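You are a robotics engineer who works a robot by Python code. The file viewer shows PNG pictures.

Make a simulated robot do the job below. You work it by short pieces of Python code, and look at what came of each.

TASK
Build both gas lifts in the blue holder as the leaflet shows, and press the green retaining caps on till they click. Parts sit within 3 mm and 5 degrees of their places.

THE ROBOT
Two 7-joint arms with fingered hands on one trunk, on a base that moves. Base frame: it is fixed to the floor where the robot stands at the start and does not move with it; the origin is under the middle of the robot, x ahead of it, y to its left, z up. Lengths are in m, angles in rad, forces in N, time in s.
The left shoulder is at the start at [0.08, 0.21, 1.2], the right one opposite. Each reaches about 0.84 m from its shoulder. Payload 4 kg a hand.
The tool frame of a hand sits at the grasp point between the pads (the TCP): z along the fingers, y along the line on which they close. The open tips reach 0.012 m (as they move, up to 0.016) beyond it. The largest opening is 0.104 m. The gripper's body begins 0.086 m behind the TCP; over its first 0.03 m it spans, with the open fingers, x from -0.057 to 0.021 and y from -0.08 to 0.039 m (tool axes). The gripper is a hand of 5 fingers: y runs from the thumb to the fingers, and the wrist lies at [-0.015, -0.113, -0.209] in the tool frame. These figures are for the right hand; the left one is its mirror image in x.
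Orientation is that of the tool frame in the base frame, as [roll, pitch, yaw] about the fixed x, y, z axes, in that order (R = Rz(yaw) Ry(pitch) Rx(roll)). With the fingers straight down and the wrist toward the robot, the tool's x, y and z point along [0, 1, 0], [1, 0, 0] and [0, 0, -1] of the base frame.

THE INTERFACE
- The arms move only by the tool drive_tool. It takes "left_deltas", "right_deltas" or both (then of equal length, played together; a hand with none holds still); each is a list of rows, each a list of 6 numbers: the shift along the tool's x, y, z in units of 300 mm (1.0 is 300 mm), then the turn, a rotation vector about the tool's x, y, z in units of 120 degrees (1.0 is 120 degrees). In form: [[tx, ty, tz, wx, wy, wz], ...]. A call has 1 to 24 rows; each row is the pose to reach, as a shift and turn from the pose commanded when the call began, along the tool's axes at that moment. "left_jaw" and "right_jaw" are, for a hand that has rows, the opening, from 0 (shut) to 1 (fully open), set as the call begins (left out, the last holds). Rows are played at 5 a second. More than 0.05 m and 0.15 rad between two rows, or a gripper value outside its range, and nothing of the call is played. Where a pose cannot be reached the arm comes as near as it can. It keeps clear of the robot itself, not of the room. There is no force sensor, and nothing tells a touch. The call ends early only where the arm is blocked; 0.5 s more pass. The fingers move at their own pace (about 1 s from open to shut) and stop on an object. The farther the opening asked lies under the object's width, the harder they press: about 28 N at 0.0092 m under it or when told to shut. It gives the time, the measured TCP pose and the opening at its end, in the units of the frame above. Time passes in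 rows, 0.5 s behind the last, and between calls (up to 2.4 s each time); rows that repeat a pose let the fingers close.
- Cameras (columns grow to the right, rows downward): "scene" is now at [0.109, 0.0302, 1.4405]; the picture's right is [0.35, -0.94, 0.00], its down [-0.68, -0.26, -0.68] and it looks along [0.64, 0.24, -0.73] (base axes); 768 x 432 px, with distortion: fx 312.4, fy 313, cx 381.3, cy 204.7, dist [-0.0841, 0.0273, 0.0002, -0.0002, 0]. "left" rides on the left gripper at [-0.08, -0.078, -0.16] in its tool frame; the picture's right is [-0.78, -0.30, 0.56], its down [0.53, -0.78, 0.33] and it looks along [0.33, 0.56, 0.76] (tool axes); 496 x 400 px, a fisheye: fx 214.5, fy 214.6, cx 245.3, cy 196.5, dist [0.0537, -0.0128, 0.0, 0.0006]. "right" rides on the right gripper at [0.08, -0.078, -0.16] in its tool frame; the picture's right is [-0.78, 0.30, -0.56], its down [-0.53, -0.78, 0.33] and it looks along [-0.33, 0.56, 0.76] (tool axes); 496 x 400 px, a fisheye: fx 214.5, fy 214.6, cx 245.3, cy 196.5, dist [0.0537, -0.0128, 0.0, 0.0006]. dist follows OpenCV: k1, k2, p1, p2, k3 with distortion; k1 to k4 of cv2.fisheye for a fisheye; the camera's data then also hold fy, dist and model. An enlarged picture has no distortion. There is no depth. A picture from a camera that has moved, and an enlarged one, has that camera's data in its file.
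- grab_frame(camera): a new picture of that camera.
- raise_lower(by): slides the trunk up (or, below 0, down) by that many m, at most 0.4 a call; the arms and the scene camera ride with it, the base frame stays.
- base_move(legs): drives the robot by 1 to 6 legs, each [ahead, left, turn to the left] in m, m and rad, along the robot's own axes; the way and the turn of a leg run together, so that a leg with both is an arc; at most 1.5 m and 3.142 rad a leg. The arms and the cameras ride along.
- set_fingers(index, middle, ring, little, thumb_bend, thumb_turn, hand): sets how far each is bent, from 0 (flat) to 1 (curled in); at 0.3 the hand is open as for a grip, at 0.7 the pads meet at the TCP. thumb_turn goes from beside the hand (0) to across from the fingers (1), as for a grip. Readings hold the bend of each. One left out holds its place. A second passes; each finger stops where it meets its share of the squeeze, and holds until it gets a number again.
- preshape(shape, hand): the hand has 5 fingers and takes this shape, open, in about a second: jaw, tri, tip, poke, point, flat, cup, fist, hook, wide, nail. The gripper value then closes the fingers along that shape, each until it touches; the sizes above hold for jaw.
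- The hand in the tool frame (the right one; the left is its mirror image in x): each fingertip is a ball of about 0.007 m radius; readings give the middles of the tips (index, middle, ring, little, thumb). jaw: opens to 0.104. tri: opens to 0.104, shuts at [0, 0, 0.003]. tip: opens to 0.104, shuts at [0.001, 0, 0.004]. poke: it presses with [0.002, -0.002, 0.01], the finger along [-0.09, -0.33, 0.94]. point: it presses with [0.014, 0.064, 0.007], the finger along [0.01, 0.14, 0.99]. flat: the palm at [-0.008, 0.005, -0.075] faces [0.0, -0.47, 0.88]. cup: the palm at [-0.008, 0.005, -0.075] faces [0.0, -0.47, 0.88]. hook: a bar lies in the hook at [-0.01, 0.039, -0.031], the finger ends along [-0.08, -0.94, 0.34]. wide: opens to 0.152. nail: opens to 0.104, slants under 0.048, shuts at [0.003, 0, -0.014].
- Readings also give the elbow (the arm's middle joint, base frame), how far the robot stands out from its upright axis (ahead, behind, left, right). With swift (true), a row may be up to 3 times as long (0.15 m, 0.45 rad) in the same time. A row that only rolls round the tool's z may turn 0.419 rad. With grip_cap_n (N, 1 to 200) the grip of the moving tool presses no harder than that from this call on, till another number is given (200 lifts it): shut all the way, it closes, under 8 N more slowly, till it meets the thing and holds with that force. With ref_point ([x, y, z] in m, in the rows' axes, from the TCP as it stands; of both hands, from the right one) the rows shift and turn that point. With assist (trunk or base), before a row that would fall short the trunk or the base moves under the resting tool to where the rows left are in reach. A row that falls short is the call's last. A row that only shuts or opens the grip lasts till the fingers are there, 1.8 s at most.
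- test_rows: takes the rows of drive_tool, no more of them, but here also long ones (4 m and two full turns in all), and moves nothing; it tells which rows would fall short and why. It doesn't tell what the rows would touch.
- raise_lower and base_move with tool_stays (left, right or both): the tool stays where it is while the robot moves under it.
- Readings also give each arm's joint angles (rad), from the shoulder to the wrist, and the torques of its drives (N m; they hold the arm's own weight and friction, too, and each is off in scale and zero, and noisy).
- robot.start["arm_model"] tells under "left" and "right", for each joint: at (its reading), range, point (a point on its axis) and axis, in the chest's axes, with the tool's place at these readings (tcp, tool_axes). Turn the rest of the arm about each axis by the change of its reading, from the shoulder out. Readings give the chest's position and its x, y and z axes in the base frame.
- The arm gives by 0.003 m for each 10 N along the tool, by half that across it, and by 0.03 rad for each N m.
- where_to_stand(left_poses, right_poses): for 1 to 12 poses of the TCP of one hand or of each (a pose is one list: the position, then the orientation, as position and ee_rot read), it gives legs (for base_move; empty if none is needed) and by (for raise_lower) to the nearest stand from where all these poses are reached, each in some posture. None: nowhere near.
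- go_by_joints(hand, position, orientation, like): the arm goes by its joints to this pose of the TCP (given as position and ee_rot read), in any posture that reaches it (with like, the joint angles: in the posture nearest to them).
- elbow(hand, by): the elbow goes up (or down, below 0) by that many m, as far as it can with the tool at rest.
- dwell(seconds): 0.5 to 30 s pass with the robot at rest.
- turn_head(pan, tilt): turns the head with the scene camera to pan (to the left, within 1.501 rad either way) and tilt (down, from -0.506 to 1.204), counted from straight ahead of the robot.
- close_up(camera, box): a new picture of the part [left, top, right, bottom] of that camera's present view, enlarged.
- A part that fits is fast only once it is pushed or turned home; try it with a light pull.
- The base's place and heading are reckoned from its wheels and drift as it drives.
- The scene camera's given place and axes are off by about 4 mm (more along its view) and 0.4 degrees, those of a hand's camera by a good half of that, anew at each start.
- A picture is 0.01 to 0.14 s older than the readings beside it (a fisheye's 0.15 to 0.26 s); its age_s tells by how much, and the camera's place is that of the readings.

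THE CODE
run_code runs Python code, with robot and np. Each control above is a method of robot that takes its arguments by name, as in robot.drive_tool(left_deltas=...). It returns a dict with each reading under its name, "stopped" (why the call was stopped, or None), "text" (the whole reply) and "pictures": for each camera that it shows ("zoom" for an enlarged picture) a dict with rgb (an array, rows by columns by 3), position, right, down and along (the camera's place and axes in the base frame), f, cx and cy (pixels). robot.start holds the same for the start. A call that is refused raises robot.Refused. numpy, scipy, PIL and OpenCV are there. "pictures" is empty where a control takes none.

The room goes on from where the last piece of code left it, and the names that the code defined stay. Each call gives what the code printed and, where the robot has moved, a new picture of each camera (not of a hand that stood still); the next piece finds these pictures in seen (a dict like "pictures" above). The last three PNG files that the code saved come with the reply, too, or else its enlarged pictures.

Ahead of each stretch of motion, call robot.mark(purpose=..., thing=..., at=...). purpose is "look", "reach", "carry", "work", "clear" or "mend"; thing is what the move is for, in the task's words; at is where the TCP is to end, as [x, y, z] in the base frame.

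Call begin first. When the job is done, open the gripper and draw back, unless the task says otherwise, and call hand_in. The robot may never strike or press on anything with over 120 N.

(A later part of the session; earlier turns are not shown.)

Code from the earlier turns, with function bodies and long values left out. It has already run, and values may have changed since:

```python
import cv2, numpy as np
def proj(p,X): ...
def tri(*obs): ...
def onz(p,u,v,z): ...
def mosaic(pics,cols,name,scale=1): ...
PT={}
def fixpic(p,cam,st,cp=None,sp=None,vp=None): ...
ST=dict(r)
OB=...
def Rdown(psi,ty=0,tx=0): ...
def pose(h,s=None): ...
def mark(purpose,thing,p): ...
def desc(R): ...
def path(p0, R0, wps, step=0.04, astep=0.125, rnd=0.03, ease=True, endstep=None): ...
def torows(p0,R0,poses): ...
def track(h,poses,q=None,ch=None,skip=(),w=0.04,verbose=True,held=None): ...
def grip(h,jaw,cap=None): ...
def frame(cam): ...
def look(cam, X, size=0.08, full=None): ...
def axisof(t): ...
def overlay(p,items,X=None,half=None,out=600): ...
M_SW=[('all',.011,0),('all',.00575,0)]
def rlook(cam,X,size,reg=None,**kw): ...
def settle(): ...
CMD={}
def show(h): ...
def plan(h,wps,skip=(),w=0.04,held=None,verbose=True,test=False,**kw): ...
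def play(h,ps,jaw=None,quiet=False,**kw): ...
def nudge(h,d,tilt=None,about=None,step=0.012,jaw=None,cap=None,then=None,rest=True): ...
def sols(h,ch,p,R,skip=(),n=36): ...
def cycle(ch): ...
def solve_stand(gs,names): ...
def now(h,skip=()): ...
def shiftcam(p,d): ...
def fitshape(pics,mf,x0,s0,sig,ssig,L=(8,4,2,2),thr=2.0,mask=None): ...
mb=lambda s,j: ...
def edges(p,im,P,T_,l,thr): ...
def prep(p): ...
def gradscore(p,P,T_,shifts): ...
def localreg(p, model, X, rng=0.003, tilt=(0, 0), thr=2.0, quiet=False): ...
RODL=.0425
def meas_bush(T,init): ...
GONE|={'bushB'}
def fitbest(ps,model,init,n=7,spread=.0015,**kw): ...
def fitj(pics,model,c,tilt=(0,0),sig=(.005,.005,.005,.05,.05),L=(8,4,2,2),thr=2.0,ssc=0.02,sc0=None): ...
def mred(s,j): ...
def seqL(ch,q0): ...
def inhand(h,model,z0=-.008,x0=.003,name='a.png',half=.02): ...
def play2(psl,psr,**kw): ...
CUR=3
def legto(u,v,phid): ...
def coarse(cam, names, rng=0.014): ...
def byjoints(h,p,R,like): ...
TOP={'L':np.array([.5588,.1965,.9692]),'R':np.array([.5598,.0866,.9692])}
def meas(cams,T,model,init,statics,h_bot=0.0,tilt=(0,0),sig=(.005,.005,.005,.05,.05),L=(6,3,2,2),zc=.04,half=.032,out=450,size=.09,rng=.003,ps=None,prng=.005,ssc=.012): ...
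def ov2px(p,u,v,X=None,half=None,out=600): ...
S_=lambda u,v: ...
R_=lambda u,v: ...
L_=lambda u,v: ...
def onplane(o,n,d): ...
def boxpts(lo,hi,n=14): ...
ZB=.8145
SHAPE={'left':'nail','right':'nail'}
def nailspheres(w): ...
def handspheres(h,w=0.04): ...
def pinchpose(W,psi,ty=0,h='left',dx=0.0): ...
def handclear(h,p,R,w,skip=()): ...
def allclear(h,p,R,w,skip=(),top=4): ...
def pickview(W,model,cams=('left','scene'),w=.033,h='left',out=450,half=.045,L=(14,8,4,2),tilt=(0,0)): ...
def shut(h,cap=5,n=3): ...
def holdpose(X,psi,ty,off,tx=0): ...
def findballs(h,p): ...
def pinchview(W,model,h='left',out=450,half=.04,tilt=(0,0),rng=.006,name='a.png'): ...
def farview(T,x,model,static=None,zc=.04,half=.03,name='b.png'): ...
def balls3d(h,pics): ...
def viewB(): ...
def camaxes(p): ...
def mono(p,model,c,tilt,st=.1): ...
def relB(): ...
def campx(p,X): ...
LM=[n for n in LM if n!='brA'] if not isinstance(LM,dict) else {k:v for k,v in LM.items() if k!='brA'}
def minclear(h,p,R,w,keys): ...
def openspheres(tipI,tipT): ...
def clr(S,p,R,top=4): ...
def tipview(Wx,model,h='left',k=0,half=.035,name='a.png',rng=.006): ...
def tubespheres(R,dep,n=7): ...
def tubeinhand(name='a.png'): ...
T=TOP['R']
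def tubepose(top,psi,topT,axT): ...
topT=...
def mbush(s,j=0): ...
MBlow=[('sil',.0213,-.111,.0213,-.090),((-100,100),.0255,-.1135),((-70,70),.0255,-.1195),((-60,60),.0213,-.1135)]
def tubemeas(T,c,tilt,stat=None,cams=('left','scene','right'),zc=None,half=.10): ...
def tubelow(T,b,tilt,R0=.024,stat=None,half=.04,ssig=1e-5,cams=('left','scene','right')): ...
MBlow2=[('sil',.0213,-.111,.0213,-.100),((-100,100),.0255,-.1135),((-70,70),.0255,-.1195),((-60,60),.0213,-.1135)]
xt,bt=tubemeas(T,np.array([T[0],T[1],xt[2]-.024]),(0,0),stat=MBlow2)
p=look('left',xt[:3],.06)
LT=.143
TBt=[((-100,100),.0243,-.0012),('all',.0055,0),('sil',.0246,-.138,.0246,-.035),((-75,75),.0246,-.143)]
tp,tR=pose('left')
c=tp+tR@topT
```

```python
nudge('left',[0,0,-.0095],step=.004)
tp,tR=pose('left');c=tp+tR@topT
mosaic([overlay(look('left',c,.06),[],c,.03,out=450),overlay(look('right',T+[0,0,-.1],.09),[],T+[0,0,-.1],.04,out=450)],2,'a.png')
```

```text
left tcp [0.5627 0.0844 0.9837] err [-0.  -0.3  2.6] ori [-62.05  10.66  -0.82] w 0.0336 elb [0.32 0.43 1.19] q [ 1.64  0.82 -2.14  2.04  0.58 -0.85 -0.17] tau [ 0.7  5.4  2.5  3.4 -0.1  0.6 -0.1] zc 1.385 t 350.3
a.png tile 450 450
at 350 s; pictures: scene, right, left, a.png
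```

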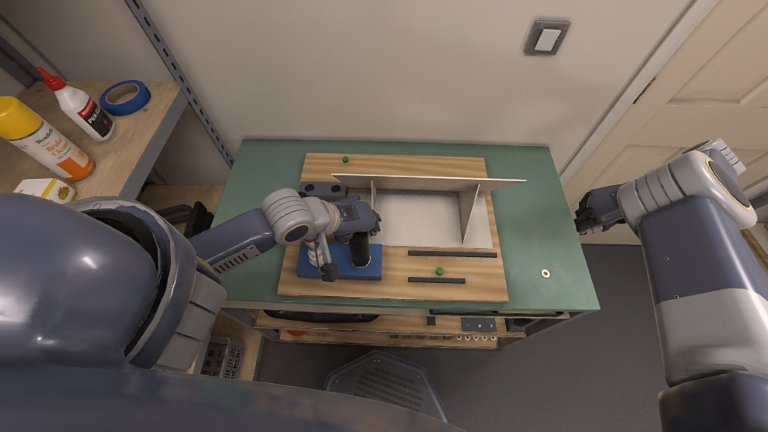

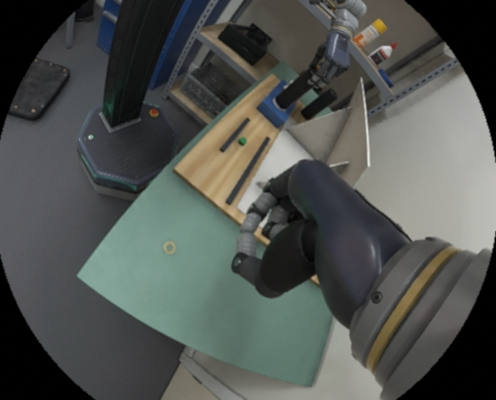

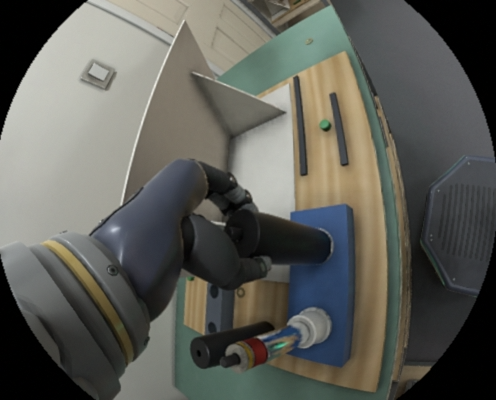

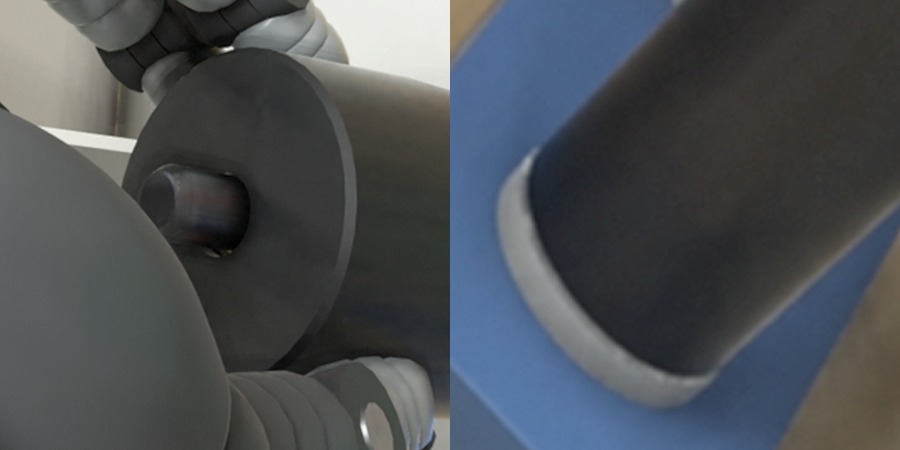

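```python
mark('clear','black tube',CMD['left'][0])
grip('left',.72)
show('right');print(ST['right_fingertips'])
f=fixpic(frame('scene'),'scene',CUR);X0=onz(f,545.5,273,.802);print(X0)
pS=rlook('scene',X0,.06);pR=look('right',X0,.07)
ob=[]
for p in (pS,pR):
    q=localreg(p,M_SW,X0,rng=.008);ob.append((p,*proj(q,X0)[0]))
Xs,e=tri(*ob);print(Xs,e,[onz(o_[0],o_[1],o_[2],.802) for o_ in ob])
mosaic([overlay(p,[(M_SW,[*Xs,0,0])],Xs,.03,out=400) for p in (pS,pR)],2,'a.png')
```

```text
left tcp [0.5629 0.0853 0.9811] err [0.2 0.6 0. ] ori [-62.02  10.66  -0.65] w 0.0737 elb [0.32 0.43 1.19] q [ 1.64  0.82 -2.15  2.04  0.57 -0.85 -0.17] tau [ 0.5  5.   2.9  4.7 -0.   0.9  0. ] zc 1.385 t 351.6
[[-0.009, 0.044, 0.004], [0.0087, 0.0444, 0.0041], [0.0242, -0.0071, -0.0554], [0.037, -0.0077, -0.062], [0.0006, -0.0464, 0.0032]]
right tcp [ 0.5772 -0.425   1.007 ] err [2.2 0.  2. ] ori [97.97  0.17  0.15] w 0.0001 elb [ 0.44 -0.31  1.33] q [ 0.15  1.36  1.98  0.45 -1.53 -1.76 -2.61] tau [ 0.4 19.5 -1.8 -1.1  0.3 -0.9  0. ] zc 1.385 t 351.6
[[0.0051, 0.0016, -0.0155], [-0.0087, -0.0026, -0.0565], [-0.0252, -0.0049, -0.0644], [-0.036, -0.0055, -0.0684], [0.0033, -0.006, -0.0163]]
[ 0.5578 -0.4183  0.802 ]
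scene reg [ 0.  -0.   0.1 -0.   0.3  0.3] capA:0.1 capB:0.1
local scene [-1.3 -0.4 -0.3] q 1.00
local right [-1.7  0.5 -0.1] q 1.00
[ 0.556  -0.418   0.8029] [0. 0.] [array([ 0.5564, -0.4185,  0.802 ]), array([ 0.5561, -0.4178,  0.802 ])]
a.png tile 400 400
at 352 s; pictures: scene, left, a.png
```

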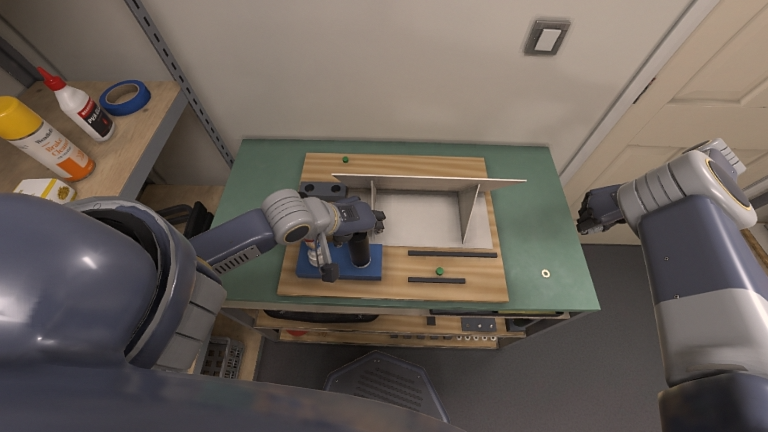

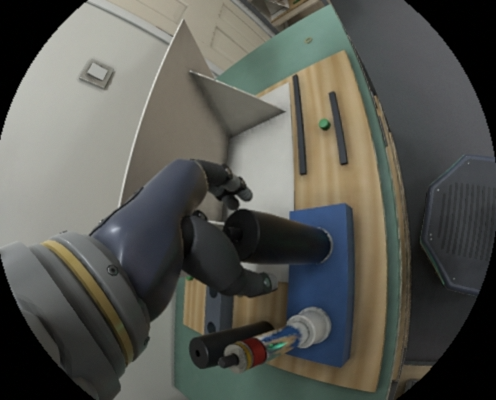

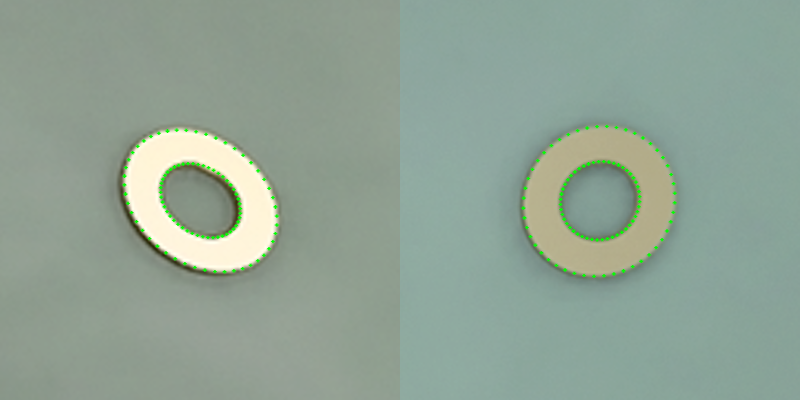

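```python
PT['swB']=np.array([.556,-.418,.8025])
def union(*fs): return lambda P:np.min([f(P) for f in fs],axis=0)
def cylz(u,v,r,z0,z1):
    def f(P):
        a=np.hypot(P[:,0]-u,P[:,1]-v)-r;b=np.abs(P[:,2]-(z0+z1)/2)-(z1-z0)/2
        return np.hypot(np.maximum(a,0),np.maximum(b,0))+np.minimum(np.maximum(a,b),0)
    return f
OB['liftR']=union(cylz(*TOP['R'][:2],.025,.85,1.0),cylz(*TOP['R'][:2],.005,.85,1.012))
ta=PT['tubeA'].copy();RA=Rdown(-60,6);PA=ta+[0,0,-.0205]-RA@[-.0005,0,.0035]
p0,R0=CMD['left']
ps=plan('left',[(p0*[1,1,0]+[0,0,1.052],None),(np.array([.60,.20,1.058]),RA),(PA+[-.005,-.003,.10],RA),(PA+[0,0,.055],RA)],w=.078,test=True)
o=track('left',ps,skip=tuple(GONE),w=.078,verbose=False);print([('%.3f'%k[2][0],k[2][1]) for k in o])
T=TOP['L'];R2=Rdown(-60,6)
ps2=path(ps[-1][0],RA,[(PA,RA),(PA+[0,0,.20],RA),(np.array([T[0]+.02,T[1]+.01,1.17]),R2),(np.array([T[0],T[1],1.15]),R2),(np.array([T[0],T[1],.98]),R2)],rnd=.005)
o2=track('left',ps2,q=o[-1][4],skip=tuple(GONE)+('tubeA','liftL'),w=.047);Qs=np.array([k[4] for k in o2]);print(Qs.min(0),Qs.max(0))
if min(k[2][0] for k in o[1:])>.008:
    mark('reach','black tube',PA)
    play('left',ps,jaw=.72);settle();show('left')
    p=look('left',ta-[0,0,.03],.20);q=localreg(p,[('all',.0238,-.0005),('all',.0055,0)],ta,rng=.006);X=onz(p,*proj(q,ta)[0],ta[2]);print(X-ta)
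    pq=rlook('scene',TOP['R']-[0,0,.04],.2)
    mosaic([overlay(p,[(TBt,[*X,0,0])],ta-[0,0,.02],.08,out=500),overlay(pq,[(TBt,[*TOP['R'][:2],.9987,0,0])],TOP['R']-[0,0,.04],.08,out=500)],2,'a.png')
```

```text
rows 10 maxerr 0.0001 arm 0.075 shelf hand -0.002 screen held 9.000 None end q [ 1.6   1.06 -1.75  1.58  1.48 -0.89 -0.91] elbow [0.333 0.46  1.242]
every row is in reach
[('0.008', 'liftR'), ('0.022', 'screen'), ('0.017', 'screen'), ('0.005', 'screen'), ('-0.002', 'screen'), ('0.009', 'screen'), ('0.010', 'screen'), ('0.026', 'screen'), ('0.025', 'screen'), ('0.025', 'screen')]
rows 16 maxerr 0.0000 arm 0.056 shelf hand 0.032 liftR held 9.000 None end q [ 1.86  1.1  -2.13  1.95  1.18 -0.69 -0.63] elbow [0.266 0.472 1.258]
[ 1.5797  0.9636 -2.1317  1.46    1.1824 -1.1098 -1.0194] [ 1.8661  1.3595 -1.4992  2.2081  1.6459 -0.6884 -0.4552]
at 352 s; pictures: scene
```

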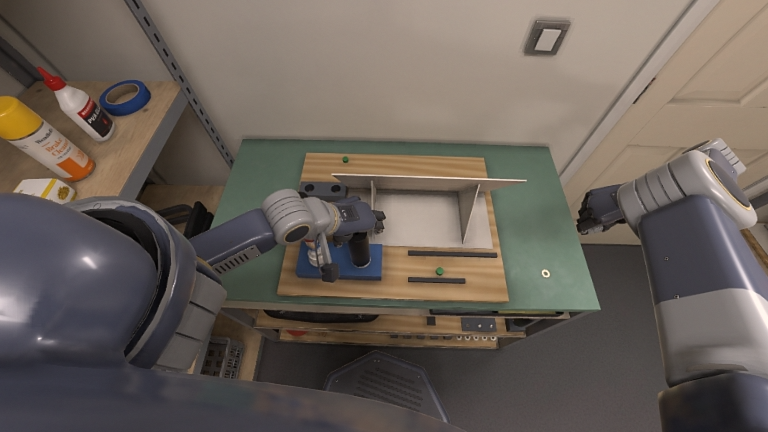

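```python
RA=Rdown(-55,6);PA=ta+[0,0,-.0205]-RA@[-.0005,0,.0035]
ps=plan('left',[(p0*[1,1,0]+[-.003,0,1.05],None),(np.array([.555,.20,1.052]),None),(np.array([.60,.255,1.05]),RA),(PA+[-.003,.003,.085],RA),(PA+[0,0,.055],RA)],w=.078,test=True)
o=track('left',ps,skip=tuple(GONE),w=.078,verbose=False);print([('%.3f'%k[2][0],k[2][1]) for k in o])
if min(k[2][0] for k in o[1:])>.012:
    mark('reach','black tube',PA)
    play('left',ps,jaw=.72);settle();show('left');now('left')
    p=look('left',ta-[0,0,.03],.20);q=localreg(p,[('all',.0238,-.0005),('all',.0055,0)],ta,rng=.006);X=onz(p,*proj(q,ta)[0],ta[2]);print(X-ta)
    pq=rlook('scene',TOP['R']-[0,0,.04],.2)
    mosaic([overlay(p,[(TBt,[*X,0,0])],ta-[0,0,.02],.08,out=500),overlay(pq,[(TBt,[*TOP['R'][:2],.9987,0,0])],TOP['R']-[0,0,.04],.08,out=500)],2,'a.png')
```

```text
rows 11 maxerr 0.0001 arm 0.056 shelf hand 0.008 liftR held 9.000 None end q [ 1.57  1.21 -1.9   1.62  1.53 -0.69 -0.75] elbow [0.345 0.477 1.285]
every row is in reach
[('0.008', 'liftR'), ('0.025', 'screen'), ('0.028', 'screen'), ('0.030', 'liftL'), ('0.032', 'screen'), ('0.034', 'liftL'), ('0.043', 'liftL'), ('0.035', 'screen'), ('0.034', 'screen'), ('0.031', 'screen'), ('0.028', 'screen')]
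left tcp [0.6657 0.245  0.9989] err [-2.9 -0.3  3.3] ori [-55.15   6.02  -0.2 ] w 0.0739 elb [0.36 0.49 1.33] q [ 1.54  1.35 -2.03  1.65  1.66 -0.54 -0.74] tau [ 1.  10.3  4.7  0.8  0.5  0.6 -0.1] zc 1.383 t 354.9
left tcp [0.6657 0.2452 0.9987] err [-2.9 -0.   3.1] ori [-55.16   6.02  -0.26] w 0.0739 elb [0.36 0.49 1.33] q [ 1.54  1.35 -2.03  1.65  1.66 -0.54 -0.75] tau [ 0.  10.3  4.8  1.4  0.3  0.7 -0. ] zc 1.383 t 355.4
arm clearance now 0.064 shelf
local left [-0.3 -0.5 -0.2] q 0.67
[-0.0005 -0.0005  0.    ]
scene reg [-0.3 -0.1  0.1  0.1  0.4  0.4] swA:0.8 tubeA:0.4 capA:0.1 capB:0.5
a.png tile 500 500
at 355 s; pictures: scene, left, a.png
```

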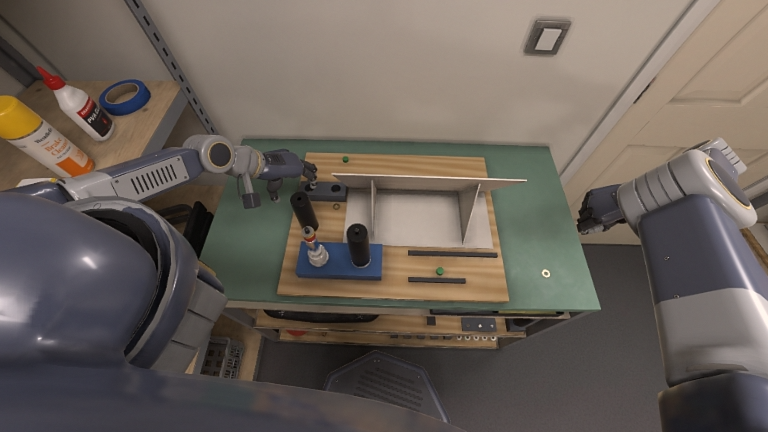

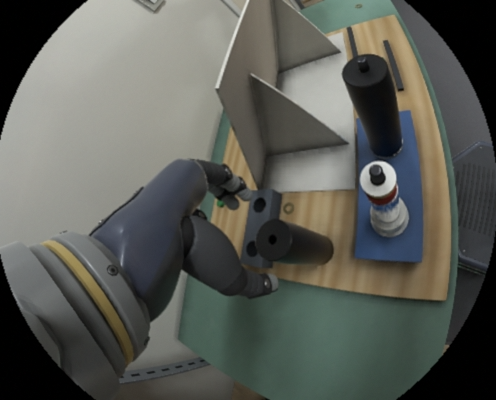

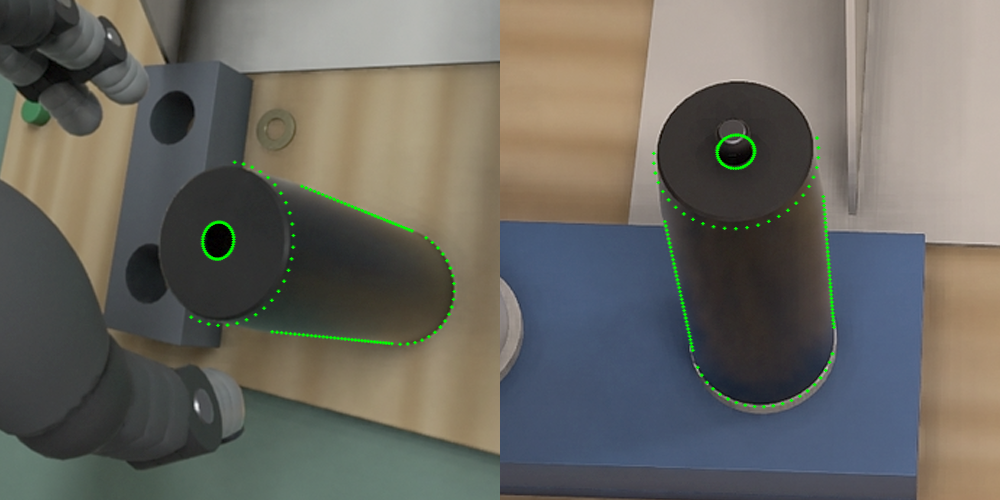

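```python
PA=X+[0,0,-.023]-RA@[-.0005,0,.0035]+[.001,0,0]
play('left',plan('left',[(PA+[0,0,.035],RA),(PA,RA)],skip=('tubeA',),w=.074,step=.02));settle()
tp,tR=pose('left')
p=look('left',ta-[0,0,.03],.18);q=localreg(p,[((-130,130),.023,-.0005),('all',.0055,0)],X,rng=.006);X=onz(p,*proj(q,X)[0],ta[2])
F=np.array(ST['left_fingertips']);mid=tp+tR@((F[0]+F[1])/4+F[4]/2);d=(X-mid)*[1,1,0];print('axis - tips middle',np.round((X-mid)*1000,1))
if np.linalg.norm(d)<.005:
    p0,R0=CMD['left'];play('left',[(p0+d*.8,R0)]*6,jaw=0.0,grip_cap_n=18);settle();show('left');print(ST['left_fingertips'])
    TBh=[((-100,100),.0232,-.0008),('all',.0055,0),('sil',.0246,-.138,.0238,-.035),((-70,70),.0246,-.143)]
    p=look('left',ta-[0,0,.05],.22)
    x,s,Pm=fitj([p],TBh,X,sig=(.003,.003,.0005,.05,.05),ssc=1e-4);print(x[:3]-ta,np.degrees(x[3:5]),s)
    tp,tR=pose('left');topT=tR.T@(x[:3]-tp);axT=tR.T@axisof(x[3:5]);print(topT,axT)
    mosaic([overlay(p,[(None,Pm[0])],ta-[0,0,.04],.09,out=500)],1,'a.png')
```

```text
rows 5 maxerr 0.0001 arm 0.067 shelf hand 0.028 screen held 9.000 None end q [ 1.5   1.21 -2.08  1.49  1.65 -0.49 -0.86] elbow [0.37  0.472 1.286]
left tcp [0.6687 0.2436 0.9384] err [-0.4 -1.1  0.3] ori [-55.15   6.02  -0.2 ] w 0.0739 elb [0.37 0.48 1.29] q [ 1.51  1.21 -2.08  1.51  1.65 -0.48 -0.86] tau [0.2 9.9 4.4 1.5 0.3 0.7 0. ] zc 1.383 t 356.9
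local left [0.9 1.2 0.7] q 0.82
axis - tips middle [ 0.9  0.9 22.6]
left tcp [0.6695 0.2436 0.9393] err [-0.3 -1.9  1.2] ori [-55.16   6.02  -0.26] w 0.0441 elb [0.37 0.48 1.29] q [ 1.51  1.21 -2.08  1.51  1.65 -0.48 -0.86] tau [ 0.7  9.7  4.4  1.4  0.3  0.6 -0. ] zc 1.383 t 359.0
left tcp [0.6696 0.2437 0.9392] err [-0.2 -1.8  1.1] ori [-55.05   6.02  -0.32] w 0.0399 elb [0.37 0.48 1.29] q [ 1.51  1.21 -2.08  1.51  1.65 -0.48 -0.86] tau [ 0.7 10.5  4.   2.1  0.3  0.6  0. ] zc 1.383 t 359.5
[[-0.0093, 0.0274, 0.0042], [0.0092, 0.0271, 0.0038], [0.0251, -0.0062, -0.0611], [0.0359, -0.0069, -0.0661], [-0.0002, -0.0293, 0.0027]]
[ 0.0006 -0.0008  0.0006] [-0.0043  0.268 ] [np.float64(2.8232974189696542)]
[ 0.002  -0.0007 -0.0189] [ 0.1074  0.0017 -0.9942]
a.png tile 500 500
at 359 s; pictures: scene, left, a.png
```

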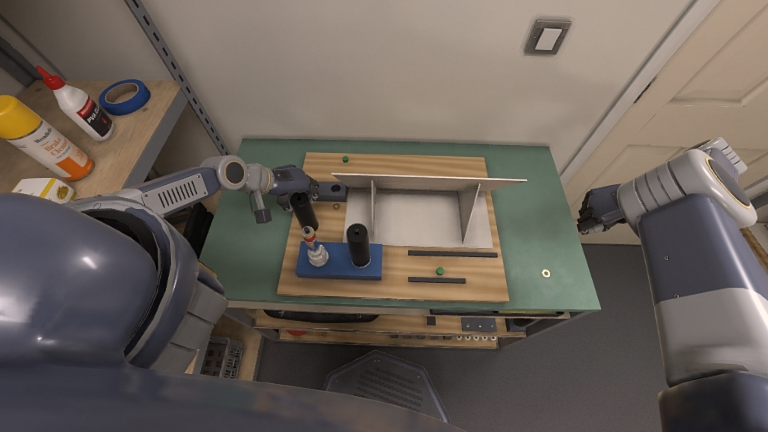

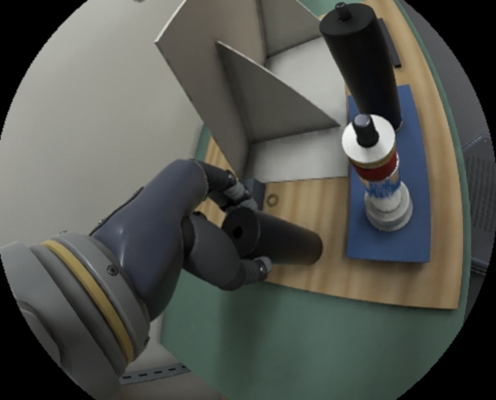

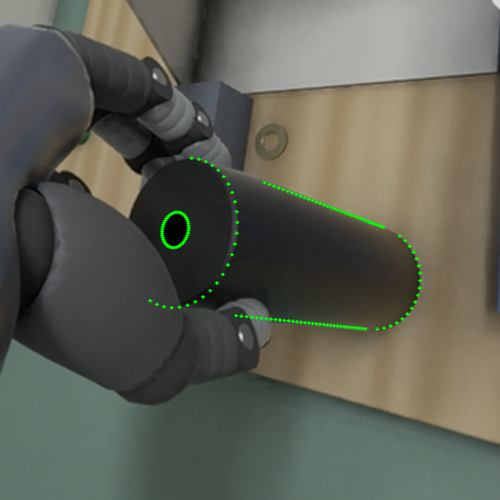

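```python
GONE.add('tubeA');LM.remove('tubeA')
T=TOP['L'];TBt=TBh;TBs=[('sil',.0246,-.138,.0238,-.04),((-75,75),.0246,-.143)]
P,R=tubepose(T+[0,0,RODL+.018+LT],-52,topT,axT);print(P,desc(R))
hs=[[*(topT-axT*(.02+k*.0172)),.0248] for k in range(7)]
p0,R0=CMD['left']
ps=plan('left',[(p0+[0,0,.03],None),(p0+[-.015,.005,.18],None),(P+[.04,.02,.018],R),(P+[0,0,.012],R),(P,R)],w=.047,held=hs,test=True,step=.035)
o=track('left',ps,skip=tuple(GONE),w=.047,verbose=False,held=hs);print([('%.3f'%k[3][0],k[3][1]) for k in o],'hand %.3f'%min(k[2][0] for k in o))
ps2=ps+path(P,R,[(P-[0,0,.175],R)]);print(robot.test_rows(left_deltas=torows(p0,R0,ps2))['text'][:200])
if min(k[3][0] for k in o)>.01 and min(k[1][0] for k in o)>.03 and max(k[0] for k in o)<.002:
    mark('carry','black tube',P)
    play('left',ps);settle();show('left');print(ST['left_fingertips'])
    topT,axT=tubeinhand(name=None)
    tp,tR=pose('left');a=tR@axT
    xt,bt=tubemeas(T,tp+tR@topT,a[:2]/a[2],half=.15)
```

```text
[0.5593 0.196  1.1537] [-52.01   6.17  -0.1 ]
rows 11 maxerr 0.0001 arm 0.052 shelf hand 0.041 screen held 0.013 liftL end q [ 1.76  1.83 -1.8   2.28  1.62 -0.57 -0.18] elbow [0.294 0.491 1.466]
every row is in reach
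[('0.040', 'holder'), ('0.047', 'holder'), ('0.066', 'holder'), ('0.073', 'liftL'), ('0.071', 'liftL'), ('0.061', 'liftL'), ('0.044', 'liftL'), ('0.035', 'liftL'), ('0.028', 'liftL'), ('0.022', 'liftL'), ('0.013', 'liftL')] hand 0.041
every row is in reach
left fingertips at the last pose, as now bent (base frame): [[0.488, 0.338, 0.974], [0.497, 0.353, 0.976], [0.473, 0.38, 1.043], [0.478, 0.389, 1.049], [0.445, 0.377, 0.976]]
left tcp [0.5572 0.1956 1.1544] err [-2.1 -0.3  0.7] ori [-52.06   6.07  -0.2 ] w 0.0395 elb [0.28 0.49 1.45] q [ 1.79  1.79 -1.79  2.3   1.59 -0.6  -0.18] tau [ 0.5  8.2  4.2 -0.5  0.3  1.2 -0. ] zc 1.386 t 362.3
left tcp [0.5576 0.1956 1.1543] err [-1.8 -0.3  0.6] ori [-52.11   6.07  -0.15] w 0.0395 elb [0.28 0.49 1.45] q [ 1.79  1.79 -1.79  2.3   1.59 -0.61 -0.18] tau [ 1.1  7.9  4.4 -0.5  0.2  1.3 -0. ] zc 1.386 t 362.8
[[-0.0093, 0.0274, 0.0042], [0.0092, 0.0271, 0.0038], [0.0251, -0.004, -0.0655], [0.0365, -0.0057, -0.0708], [-0.001, -0.0289, 0.0033]]
top in tool [  0.7  -3.1 -18.9] axis [ 0.097 -0.003 -0.995] tilt [-0.62 -0.06] [np.float64(3.091093543529596)]
local left [0.8 0.6 0.3] q 0.66
local scene [-0.4  0.4 -0. ] q 0.58
local right [-2.7  0.3  0.4] q 0.10
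top-axis [-3.  0.] z 1.1710 | bottom-axis [-1.8  0.5] z 1.0280 tilt [-0.51 -0.2 ] scale [ 0.011 -0.001 -0.009] [3.09 3.21 3.46]
a.png tile 450 450
at 363 s; pictures: scene, left, a.png
```

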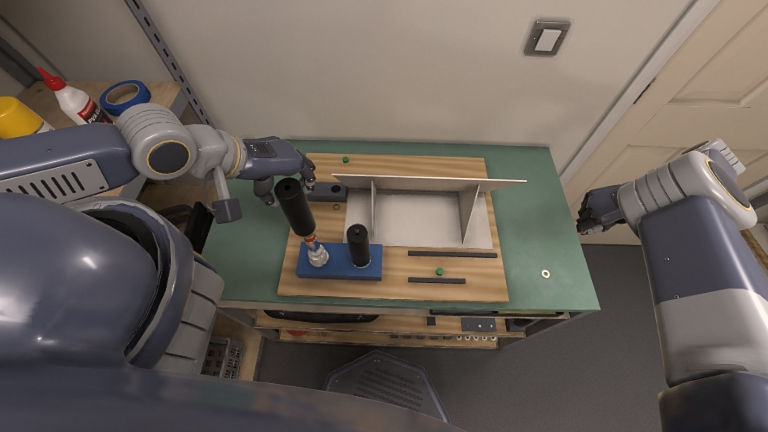

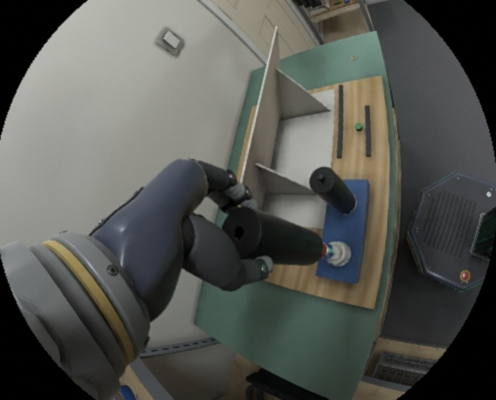

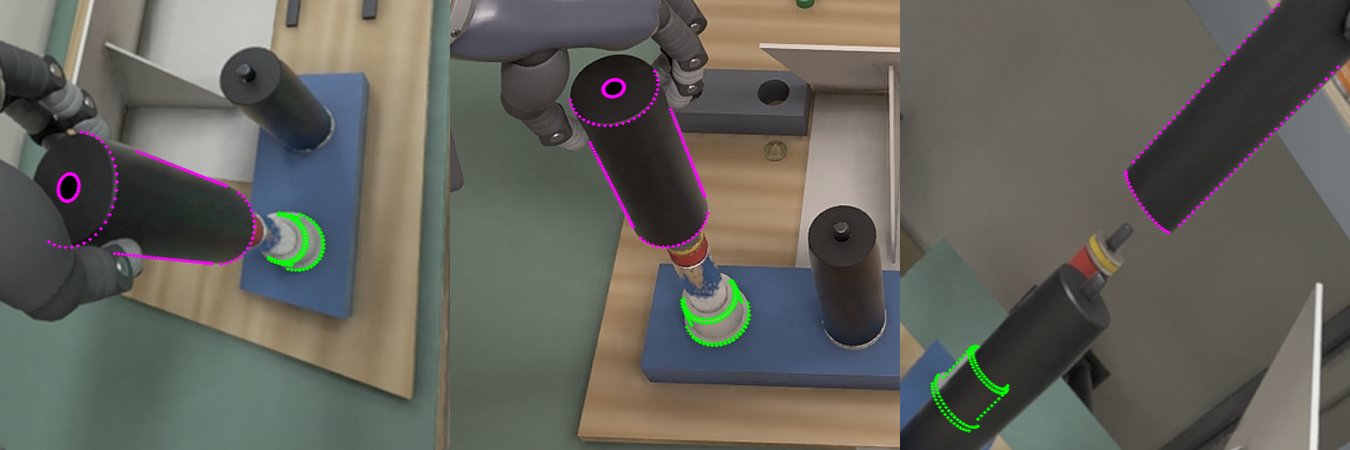

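```python
e=bt-T;dz=.901-bt[2]
mark('carry','black tube',CMD['left'][0]+[-e[0],-e[1],dz-.045])
nudge('left',[.0010,-.0005,-.008],tilt=xt[3:5],about=bt,then=[0,0,dz+.008],step=.02)
tp,tR=pose('left');a=tR@axT
xt,bt=tubemeas(T,tp+tR@topT,a[:2]/a[2],stat=MBlow,cams=('left','scene'))
import shutil;shutil.copy('a.png','b.png')
def tubelow(T,b,tilt,stat=None,half=.04,cams=('left','scene','right'),sz=.003):
    stat=MBlow if stat is None else stat;mid=np.array([T[0],T[1],(b[2]+.87)/2])
    pics=[localreg(look(cn,mid+[0,0,.03],.15),stat,T,rng=.004) for cn in cams]
    mf=lambda s,j:[('sil',s[0],.003,s[0]-.0006,.085),((-80,80),s[0],0)]
    x=fitshape(pics,mf,[*b,*tilt],[.0248],(.003,.003,sz,.03,.03),(1e-4,),L=(5,3,2,2))
    print('bottom-axis',np.round((x[:2]-T[:2])*1000,1),'z %.4f'%x[2])
    mosaic([overlay(p,[(stat,[*T,0,0]),(mf(x[5:],0),x[:5])],mid,half,out=450) for p in pics],len(cams),'a.png');return x
xl=tubelow(T,bt,xt[3:5],cams=('left','scene'),sz=.001)
```

```text
left tcp [0.5608 0.1952 1.029 ] err [-0.7 -0.7  2.3] ori [-52.08   5.67   0.2 ] w 0.0397 elb [0.31 0.5  1.36] q [ 1.71  1.44 -2.18  2.12  1.02 -0.49 -0.04] tau [0.6 8.6 4.1 2.8 0.  1.2 0. ] zc 1.385 t 365.3
local left [-0.1  0.  -0.1] q 0.64
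local scene [-0.4  0.4 -0.1] q 0.76
top-axis [3.  0.3] z 1.0458 | bottom-axis [2.6 1.3] z 0.9028 tilt [ 0.14 -0.38] scale [0.011 0.008] [2.94 3.02]
a.png tile 450 450
local left [-0.2  0.1 -0.1] q 0.69
local scene [-0.5  0.2 -0.2] q 0.84
fit [0.5613 0.1978 0.9031] [-0.43 -0.59] shape [25.14] inl 128/150
bottom-axis [2.5 1.3] z 0.9031
a.png tile 450 450
at 365 s; pictures: scene, left, b.png, a.png
```

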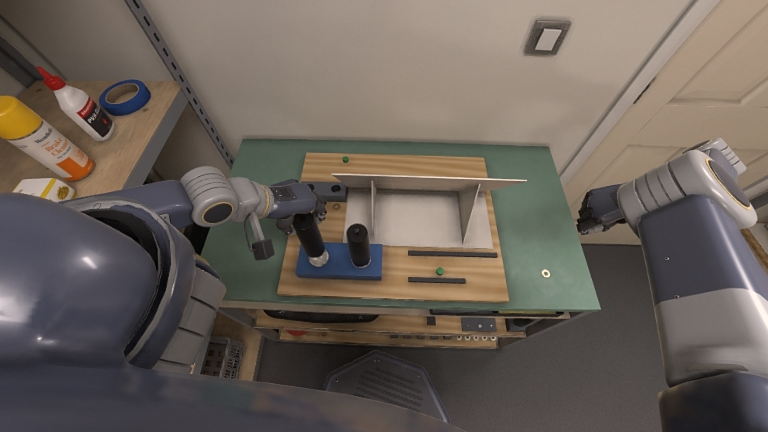

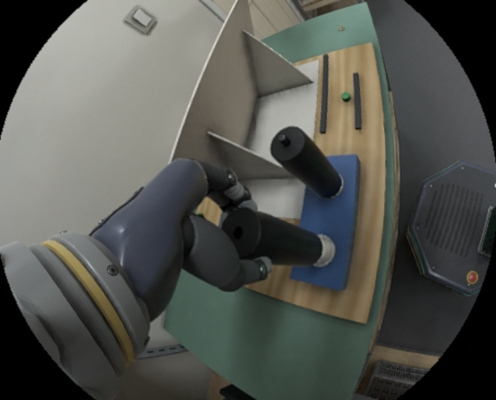

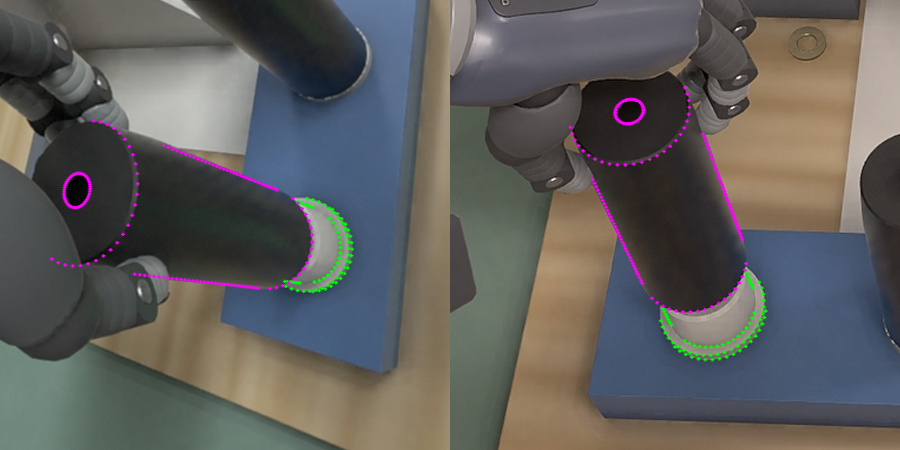

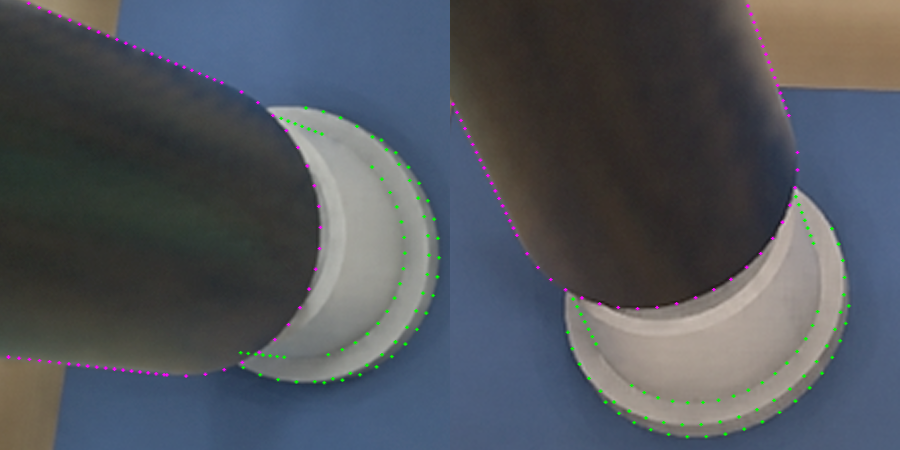

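```python
nudge('left',[-.002,-.0009,-.004],then=[0,0,-.005],step=.006)
tp,tR=pose('left');a=tR@axT
xt,bt=tubemeas(T,tp+tR@topT,a[:2]/a[2],stat=MBlow,cams=('left','scene'));shutil.copy('a.png','b.png')
xl=tubelow(T,bt,xt[3:5],cams=('left','scene'),sz=.001)
```

```text
left tcp [0.5604 0.1953 1.0201] err [0.9 0.3 2.4] ori [-52.08   5.67   0.2 ] w 0.0397 elb [0.31 0.5  1.35] q [ 1.72  1.4  -2.2   2.1   0.98 -0.49 -0.04] tau [0.6 8.7 4.6 2.8 0.1 1.3 0. ] zc 1.385 t 366.7
local left [0.7 1.5 0.4] q 0.69
local scene [-0.4  0.4 -0.1] q 0.65
top-axis [ 1.1 -1. ] z 1.0368 | bottom-axis [0.6 0.2] z 0.8938 tilt [ 0.21 -0.49] scale [0.017 0.004] [2.8  2.91]
a.png tile 450 450
local left [0.5 1.6 0.3] q 0.69
local scene [-0.5  0.2 -0.2] q 0.82
fit [0.5599 0.1968 0.8939] [-0.66 -0.72] shape [25.14] inl 135/150
bottom-axis [1.1 0.3] z 0.8939
a.png tile 450 450
at 367 s; pictures: scene, left, b.png, a.png
```

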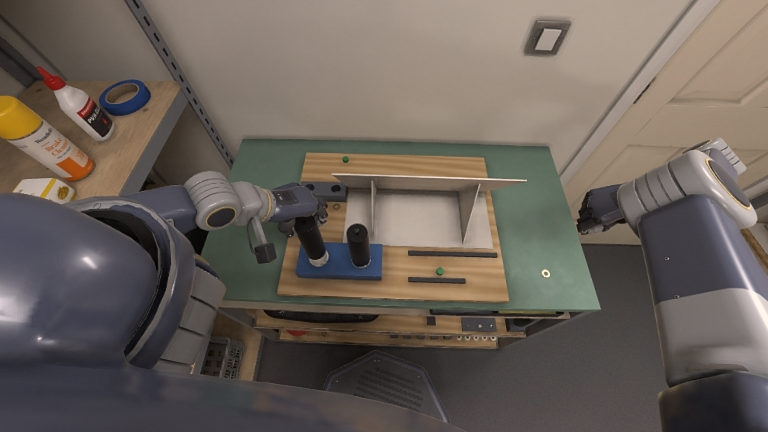

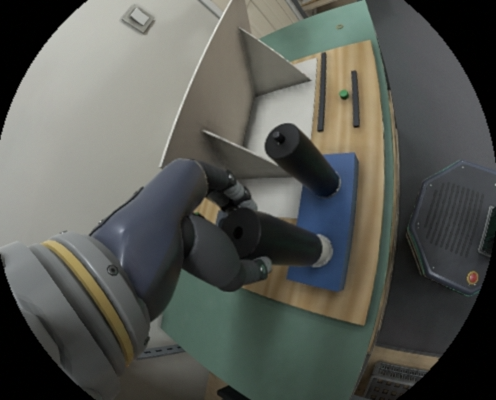

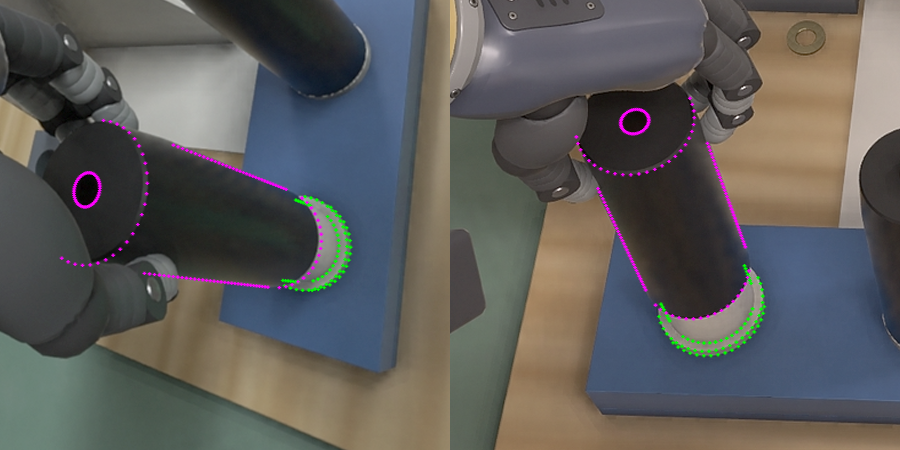

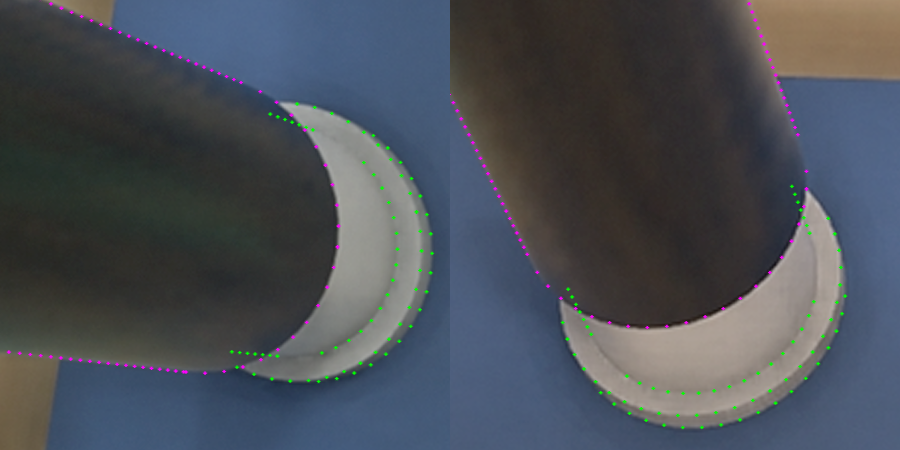

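```python
nudge('left',[-.0006,.0002,-.002],then=[0,0,-.015],step=.005)
tp,tR=pose('left');a=tR@axT
xt,bt=tubemeas(T,tp+tR@topT,a[:2]/a[2],stat=MBlow2,cams=('left','scene'))
```

```text
left tcp [0.5594 0.1948 1.0023] err [ 0.5 -0.4  1.6] ori [-52.08   5.67   0.2 ] w 0.0397 elb [0.31 0.49 1.33] q [ 1.72  1.36 -2.24  2.07  0.94 -0.48 -0.05] tau [0.6 8.5 4.5 3.8 0.1 1.3 0. ] zc 1.385 t 368.5
local left [0.2 1.7 0.1] q 0.53
local scene [-0.9  0.7 -0.2] q 0.62
top-axis [ 0.  -0.8] z 1.0203 | bottom-axis [-0.1  0.5] z 0.8773 tilt [ 0.04 -0.52] scale [0.008 0.008] [2.88 2.72]
a.png tile 450 450
at 369 s; pictures: scene, left, a.png
```

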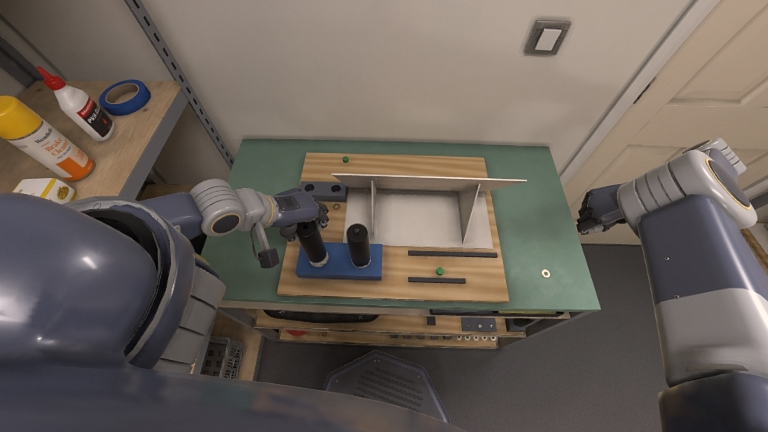

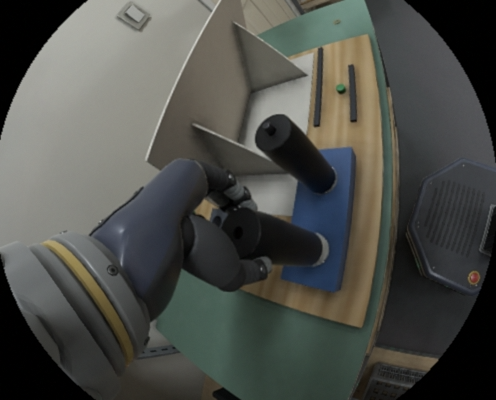

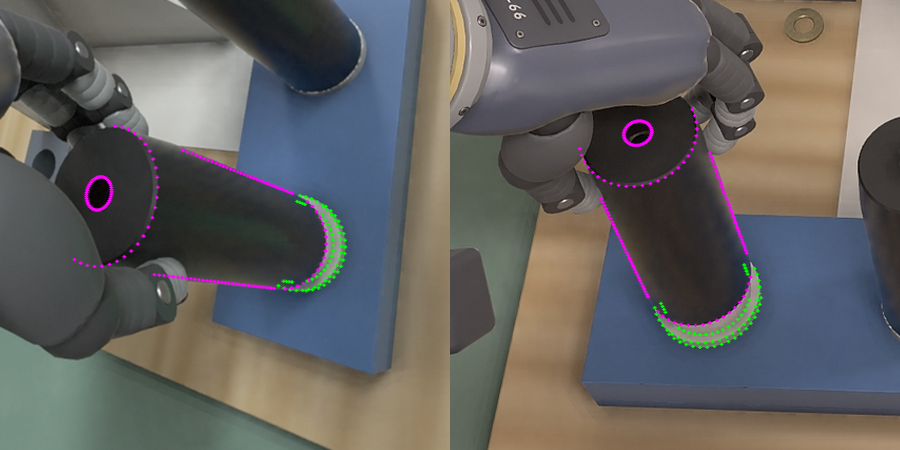

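```python
nudge('left',[0,.0006,-.002],then=[0,0,-.011],step=.004)
tp,tR=pose('left');c=tp+tR@topT
i1=overlay(look('left',c,.06),[],c,.03,out=400)
if ST['left_joint torques'][3]>2.8 and tp[2]-CMD['left'][0][2]<.003:
    nudge('left',[0,0,-.0095],step=.004)
tp,tR=pose('left');c=tp+tR@topT
mosaic([i1,overlay(look('left',c,.06),[],c,.03,out=400),overlay(look('scene',T+[0,0,-.1],.09),[],T+[0,0,-.1],.04,out=400)],3,'a.png')
```

```text
left tcp [0.5582 0.1968 0.9882] err [-0.6  1.   0.5] ori [-52.09   5.67   0.09] w 0.0397 elb [0.31 0.49 1.32] q [ 1.73  1.32 -2.27  2.04  0.91 -0.46 -0.06] tau [ 0.7  8.8  4.2  3.6  0.1  1.  -0.1] zc 1.385 t 370.7
left tcp [0.5585 0.1956 0.9815] err [-0.4 -0.2  3.3] ori [-52.1    5.79  -0.03] w 0.04 elb [0.31 0.49 1.31] q [ 1.72  1.3  -2.28  2.02  0.89 -0.45 -0.06] tau [ 0.7  8.2  2.5  2.7  0.1  0.4 -0. ] zc 1.384 t 372.3
a.png tile 400 400
at 372 s; pictures: scene, left, a.png
```

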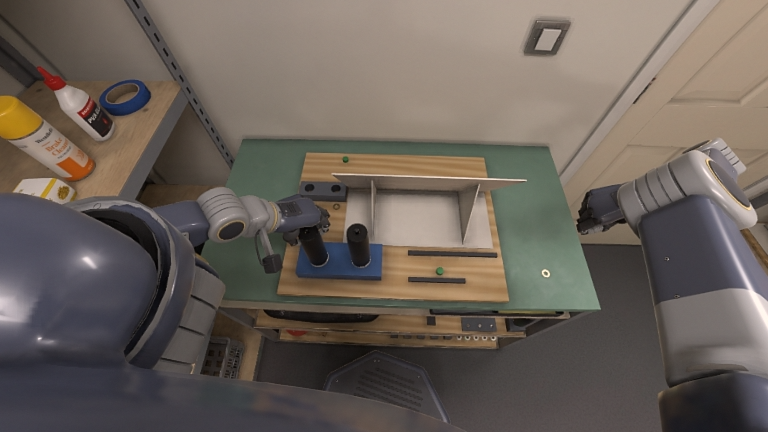

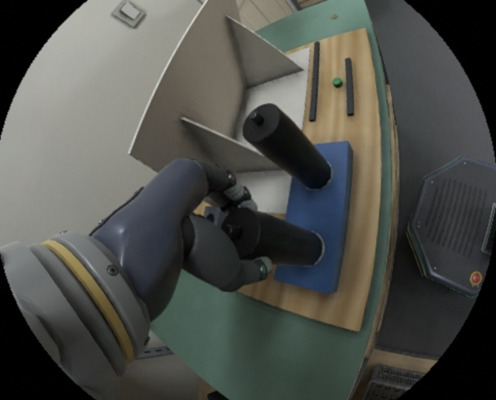

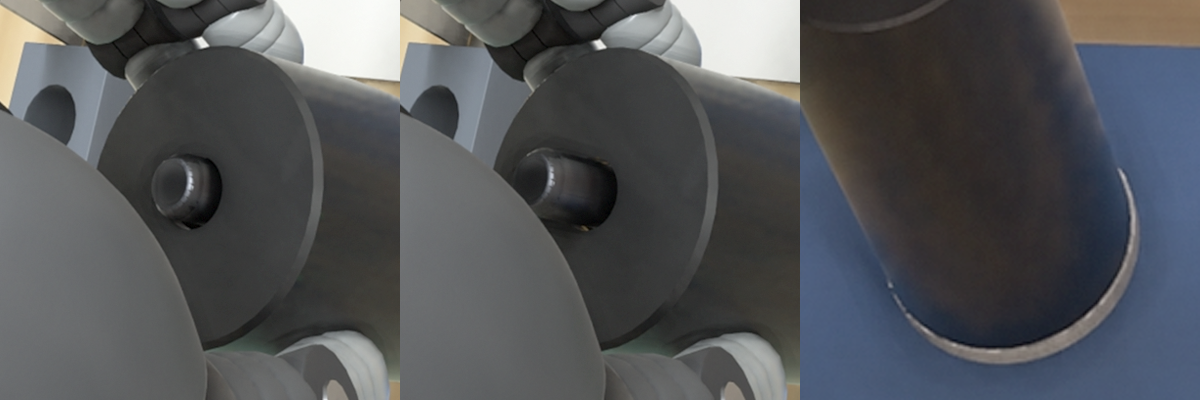

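```python
mark('clear','black tube',CMD['left'][0])
grip('left',.72)
OB['liftL']=union(cylz(*TOP['L'][:2],.025,.85,1.0),cylz(*TOP['L'][:2],.005,.85,1.012))
SHAPE['left']='nail'
W=PT['swA'].copy();keys=[k for k in OB if k not in GONE]
tI=np.array([0,.048,.0042]);tT=np.array([0,-.0507,.0027]);S=openspheres(tI,tT)
res=[]
for u in np.arange(.66,.721,.01):
  for v in np.arange(.18,.261,.01):
    b=max((minclear('left',*pinchpose([u,v,0],psi),.026,keys),psi) for psi in range(-90,-39,10));res.append((b[0][0],b[0][1],u,v,b[1],np.hypot(u-W[0],v-W[1])))
for r in sorted([r for r in res if r[0]>.009],key=lambda r:r[5])[:8]: print('%.3f %s (%.2f,%.2f) psi %d dist %.3f'%r)
for psi in (-60,-70,-80):
    R=Rdown(psi,0,4)
    for X in (W,np.array([.715,.195,0]),np.array([.695,.215,0])):
        P=np.array([X[0],X[1],ZB+.008])-R@tI;print(psi,P,clr(S,P,R,4))
mosaic([overlay(look('scene',T+[0,0,-.04],.2),[],T+[0,0,-.04],.1,out=300)],1,'a.png')
```

```text
left tcp [0.5577 0.1961 0.978 ] err [-1.2  0.3 -0.2] ori [-52.16   5.79  -0.09] w 0.0728 elb [0.31 0.49 1.31] q [ 1.73  1.29 -2.29  2.01  0.88 -0.44 -0.07] tau [0.6 7.8 3.4 3.2 0.  0.9 0. ] zc 1.384 t 373.6
[[-0.009, 0.0439, 0.0045], [0.0087, 0.0433, 0.0042], [0.0254, -0.0071, -0.0573], [0.0359, -0.0077, -0.0627], [-0.0002, -0.0442, 0.003]]
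0.012 stand (0.69,0.20) psi -90 dist 0.052
0.012 stand (0.69,0.21) psi -90 dist 0.057
0.014 foot (0.68,0.20) psi -80 dist 0.061
0.012 stand (0.69,0.22) psi -90 dist 0.064
0.021 foot (0.68,0.21) psi -90 dist 0.066
0.014 foot (0.67,0.20) psi -80 dist 0.071
0.012 stand (0.69,0.23) psi -90 dist 0.071
0.022 stand (0.68,0.22) psi -90 dist 0.071
-60 [0.7127 0.2178 0.83  ] stand 2.2#3 liftL 11.0#62 screen 22.9#6 foot 24.1#1
-60 [0.6912 0.2362 0.83  ] liftL 14.4#62 stand 21.6#23 foot 40.3#3 screen 49.0#6
-60 [0.6712 0.2562 0.83  ] liftL 30.2#62 stand 37.1#31 holder 51.0#37 foot 58.1#3
-70 [0.7202 0.2213 0.83  ] stand 3.7#3 foot 23.8#1 screen 23.8#6 liftL 35.7#62
-70 [0.6987 0.2397 0.83  ] stand 18.3#23 liftL 39.7#62 foot 39.7#3 screen 49.8#6
-70 [0.6787 0.2597 0.83  ] stand 31.9#31 liftL 53.5#62 foot 57.5#3 holder 63.6#36
-80 [0.7283 0.2234 0.83  ] stand 5.3#3 foot 23.6#1 screen 25.1#6 liftL 61.3#62
-80 [0.7067 0.2419 0.83  ] stand 15.9#23 foot 39.4#3 screen 51.0#6 liftL 64.5#62
-80 [0.6867 0.2619 0.83  ] stand 27.9#31 foot 57.1#3 holder 75.6#36 liftL 76.0#62
a.png tile 300 300
at 374 s; pictures: scene, left, a.png
```

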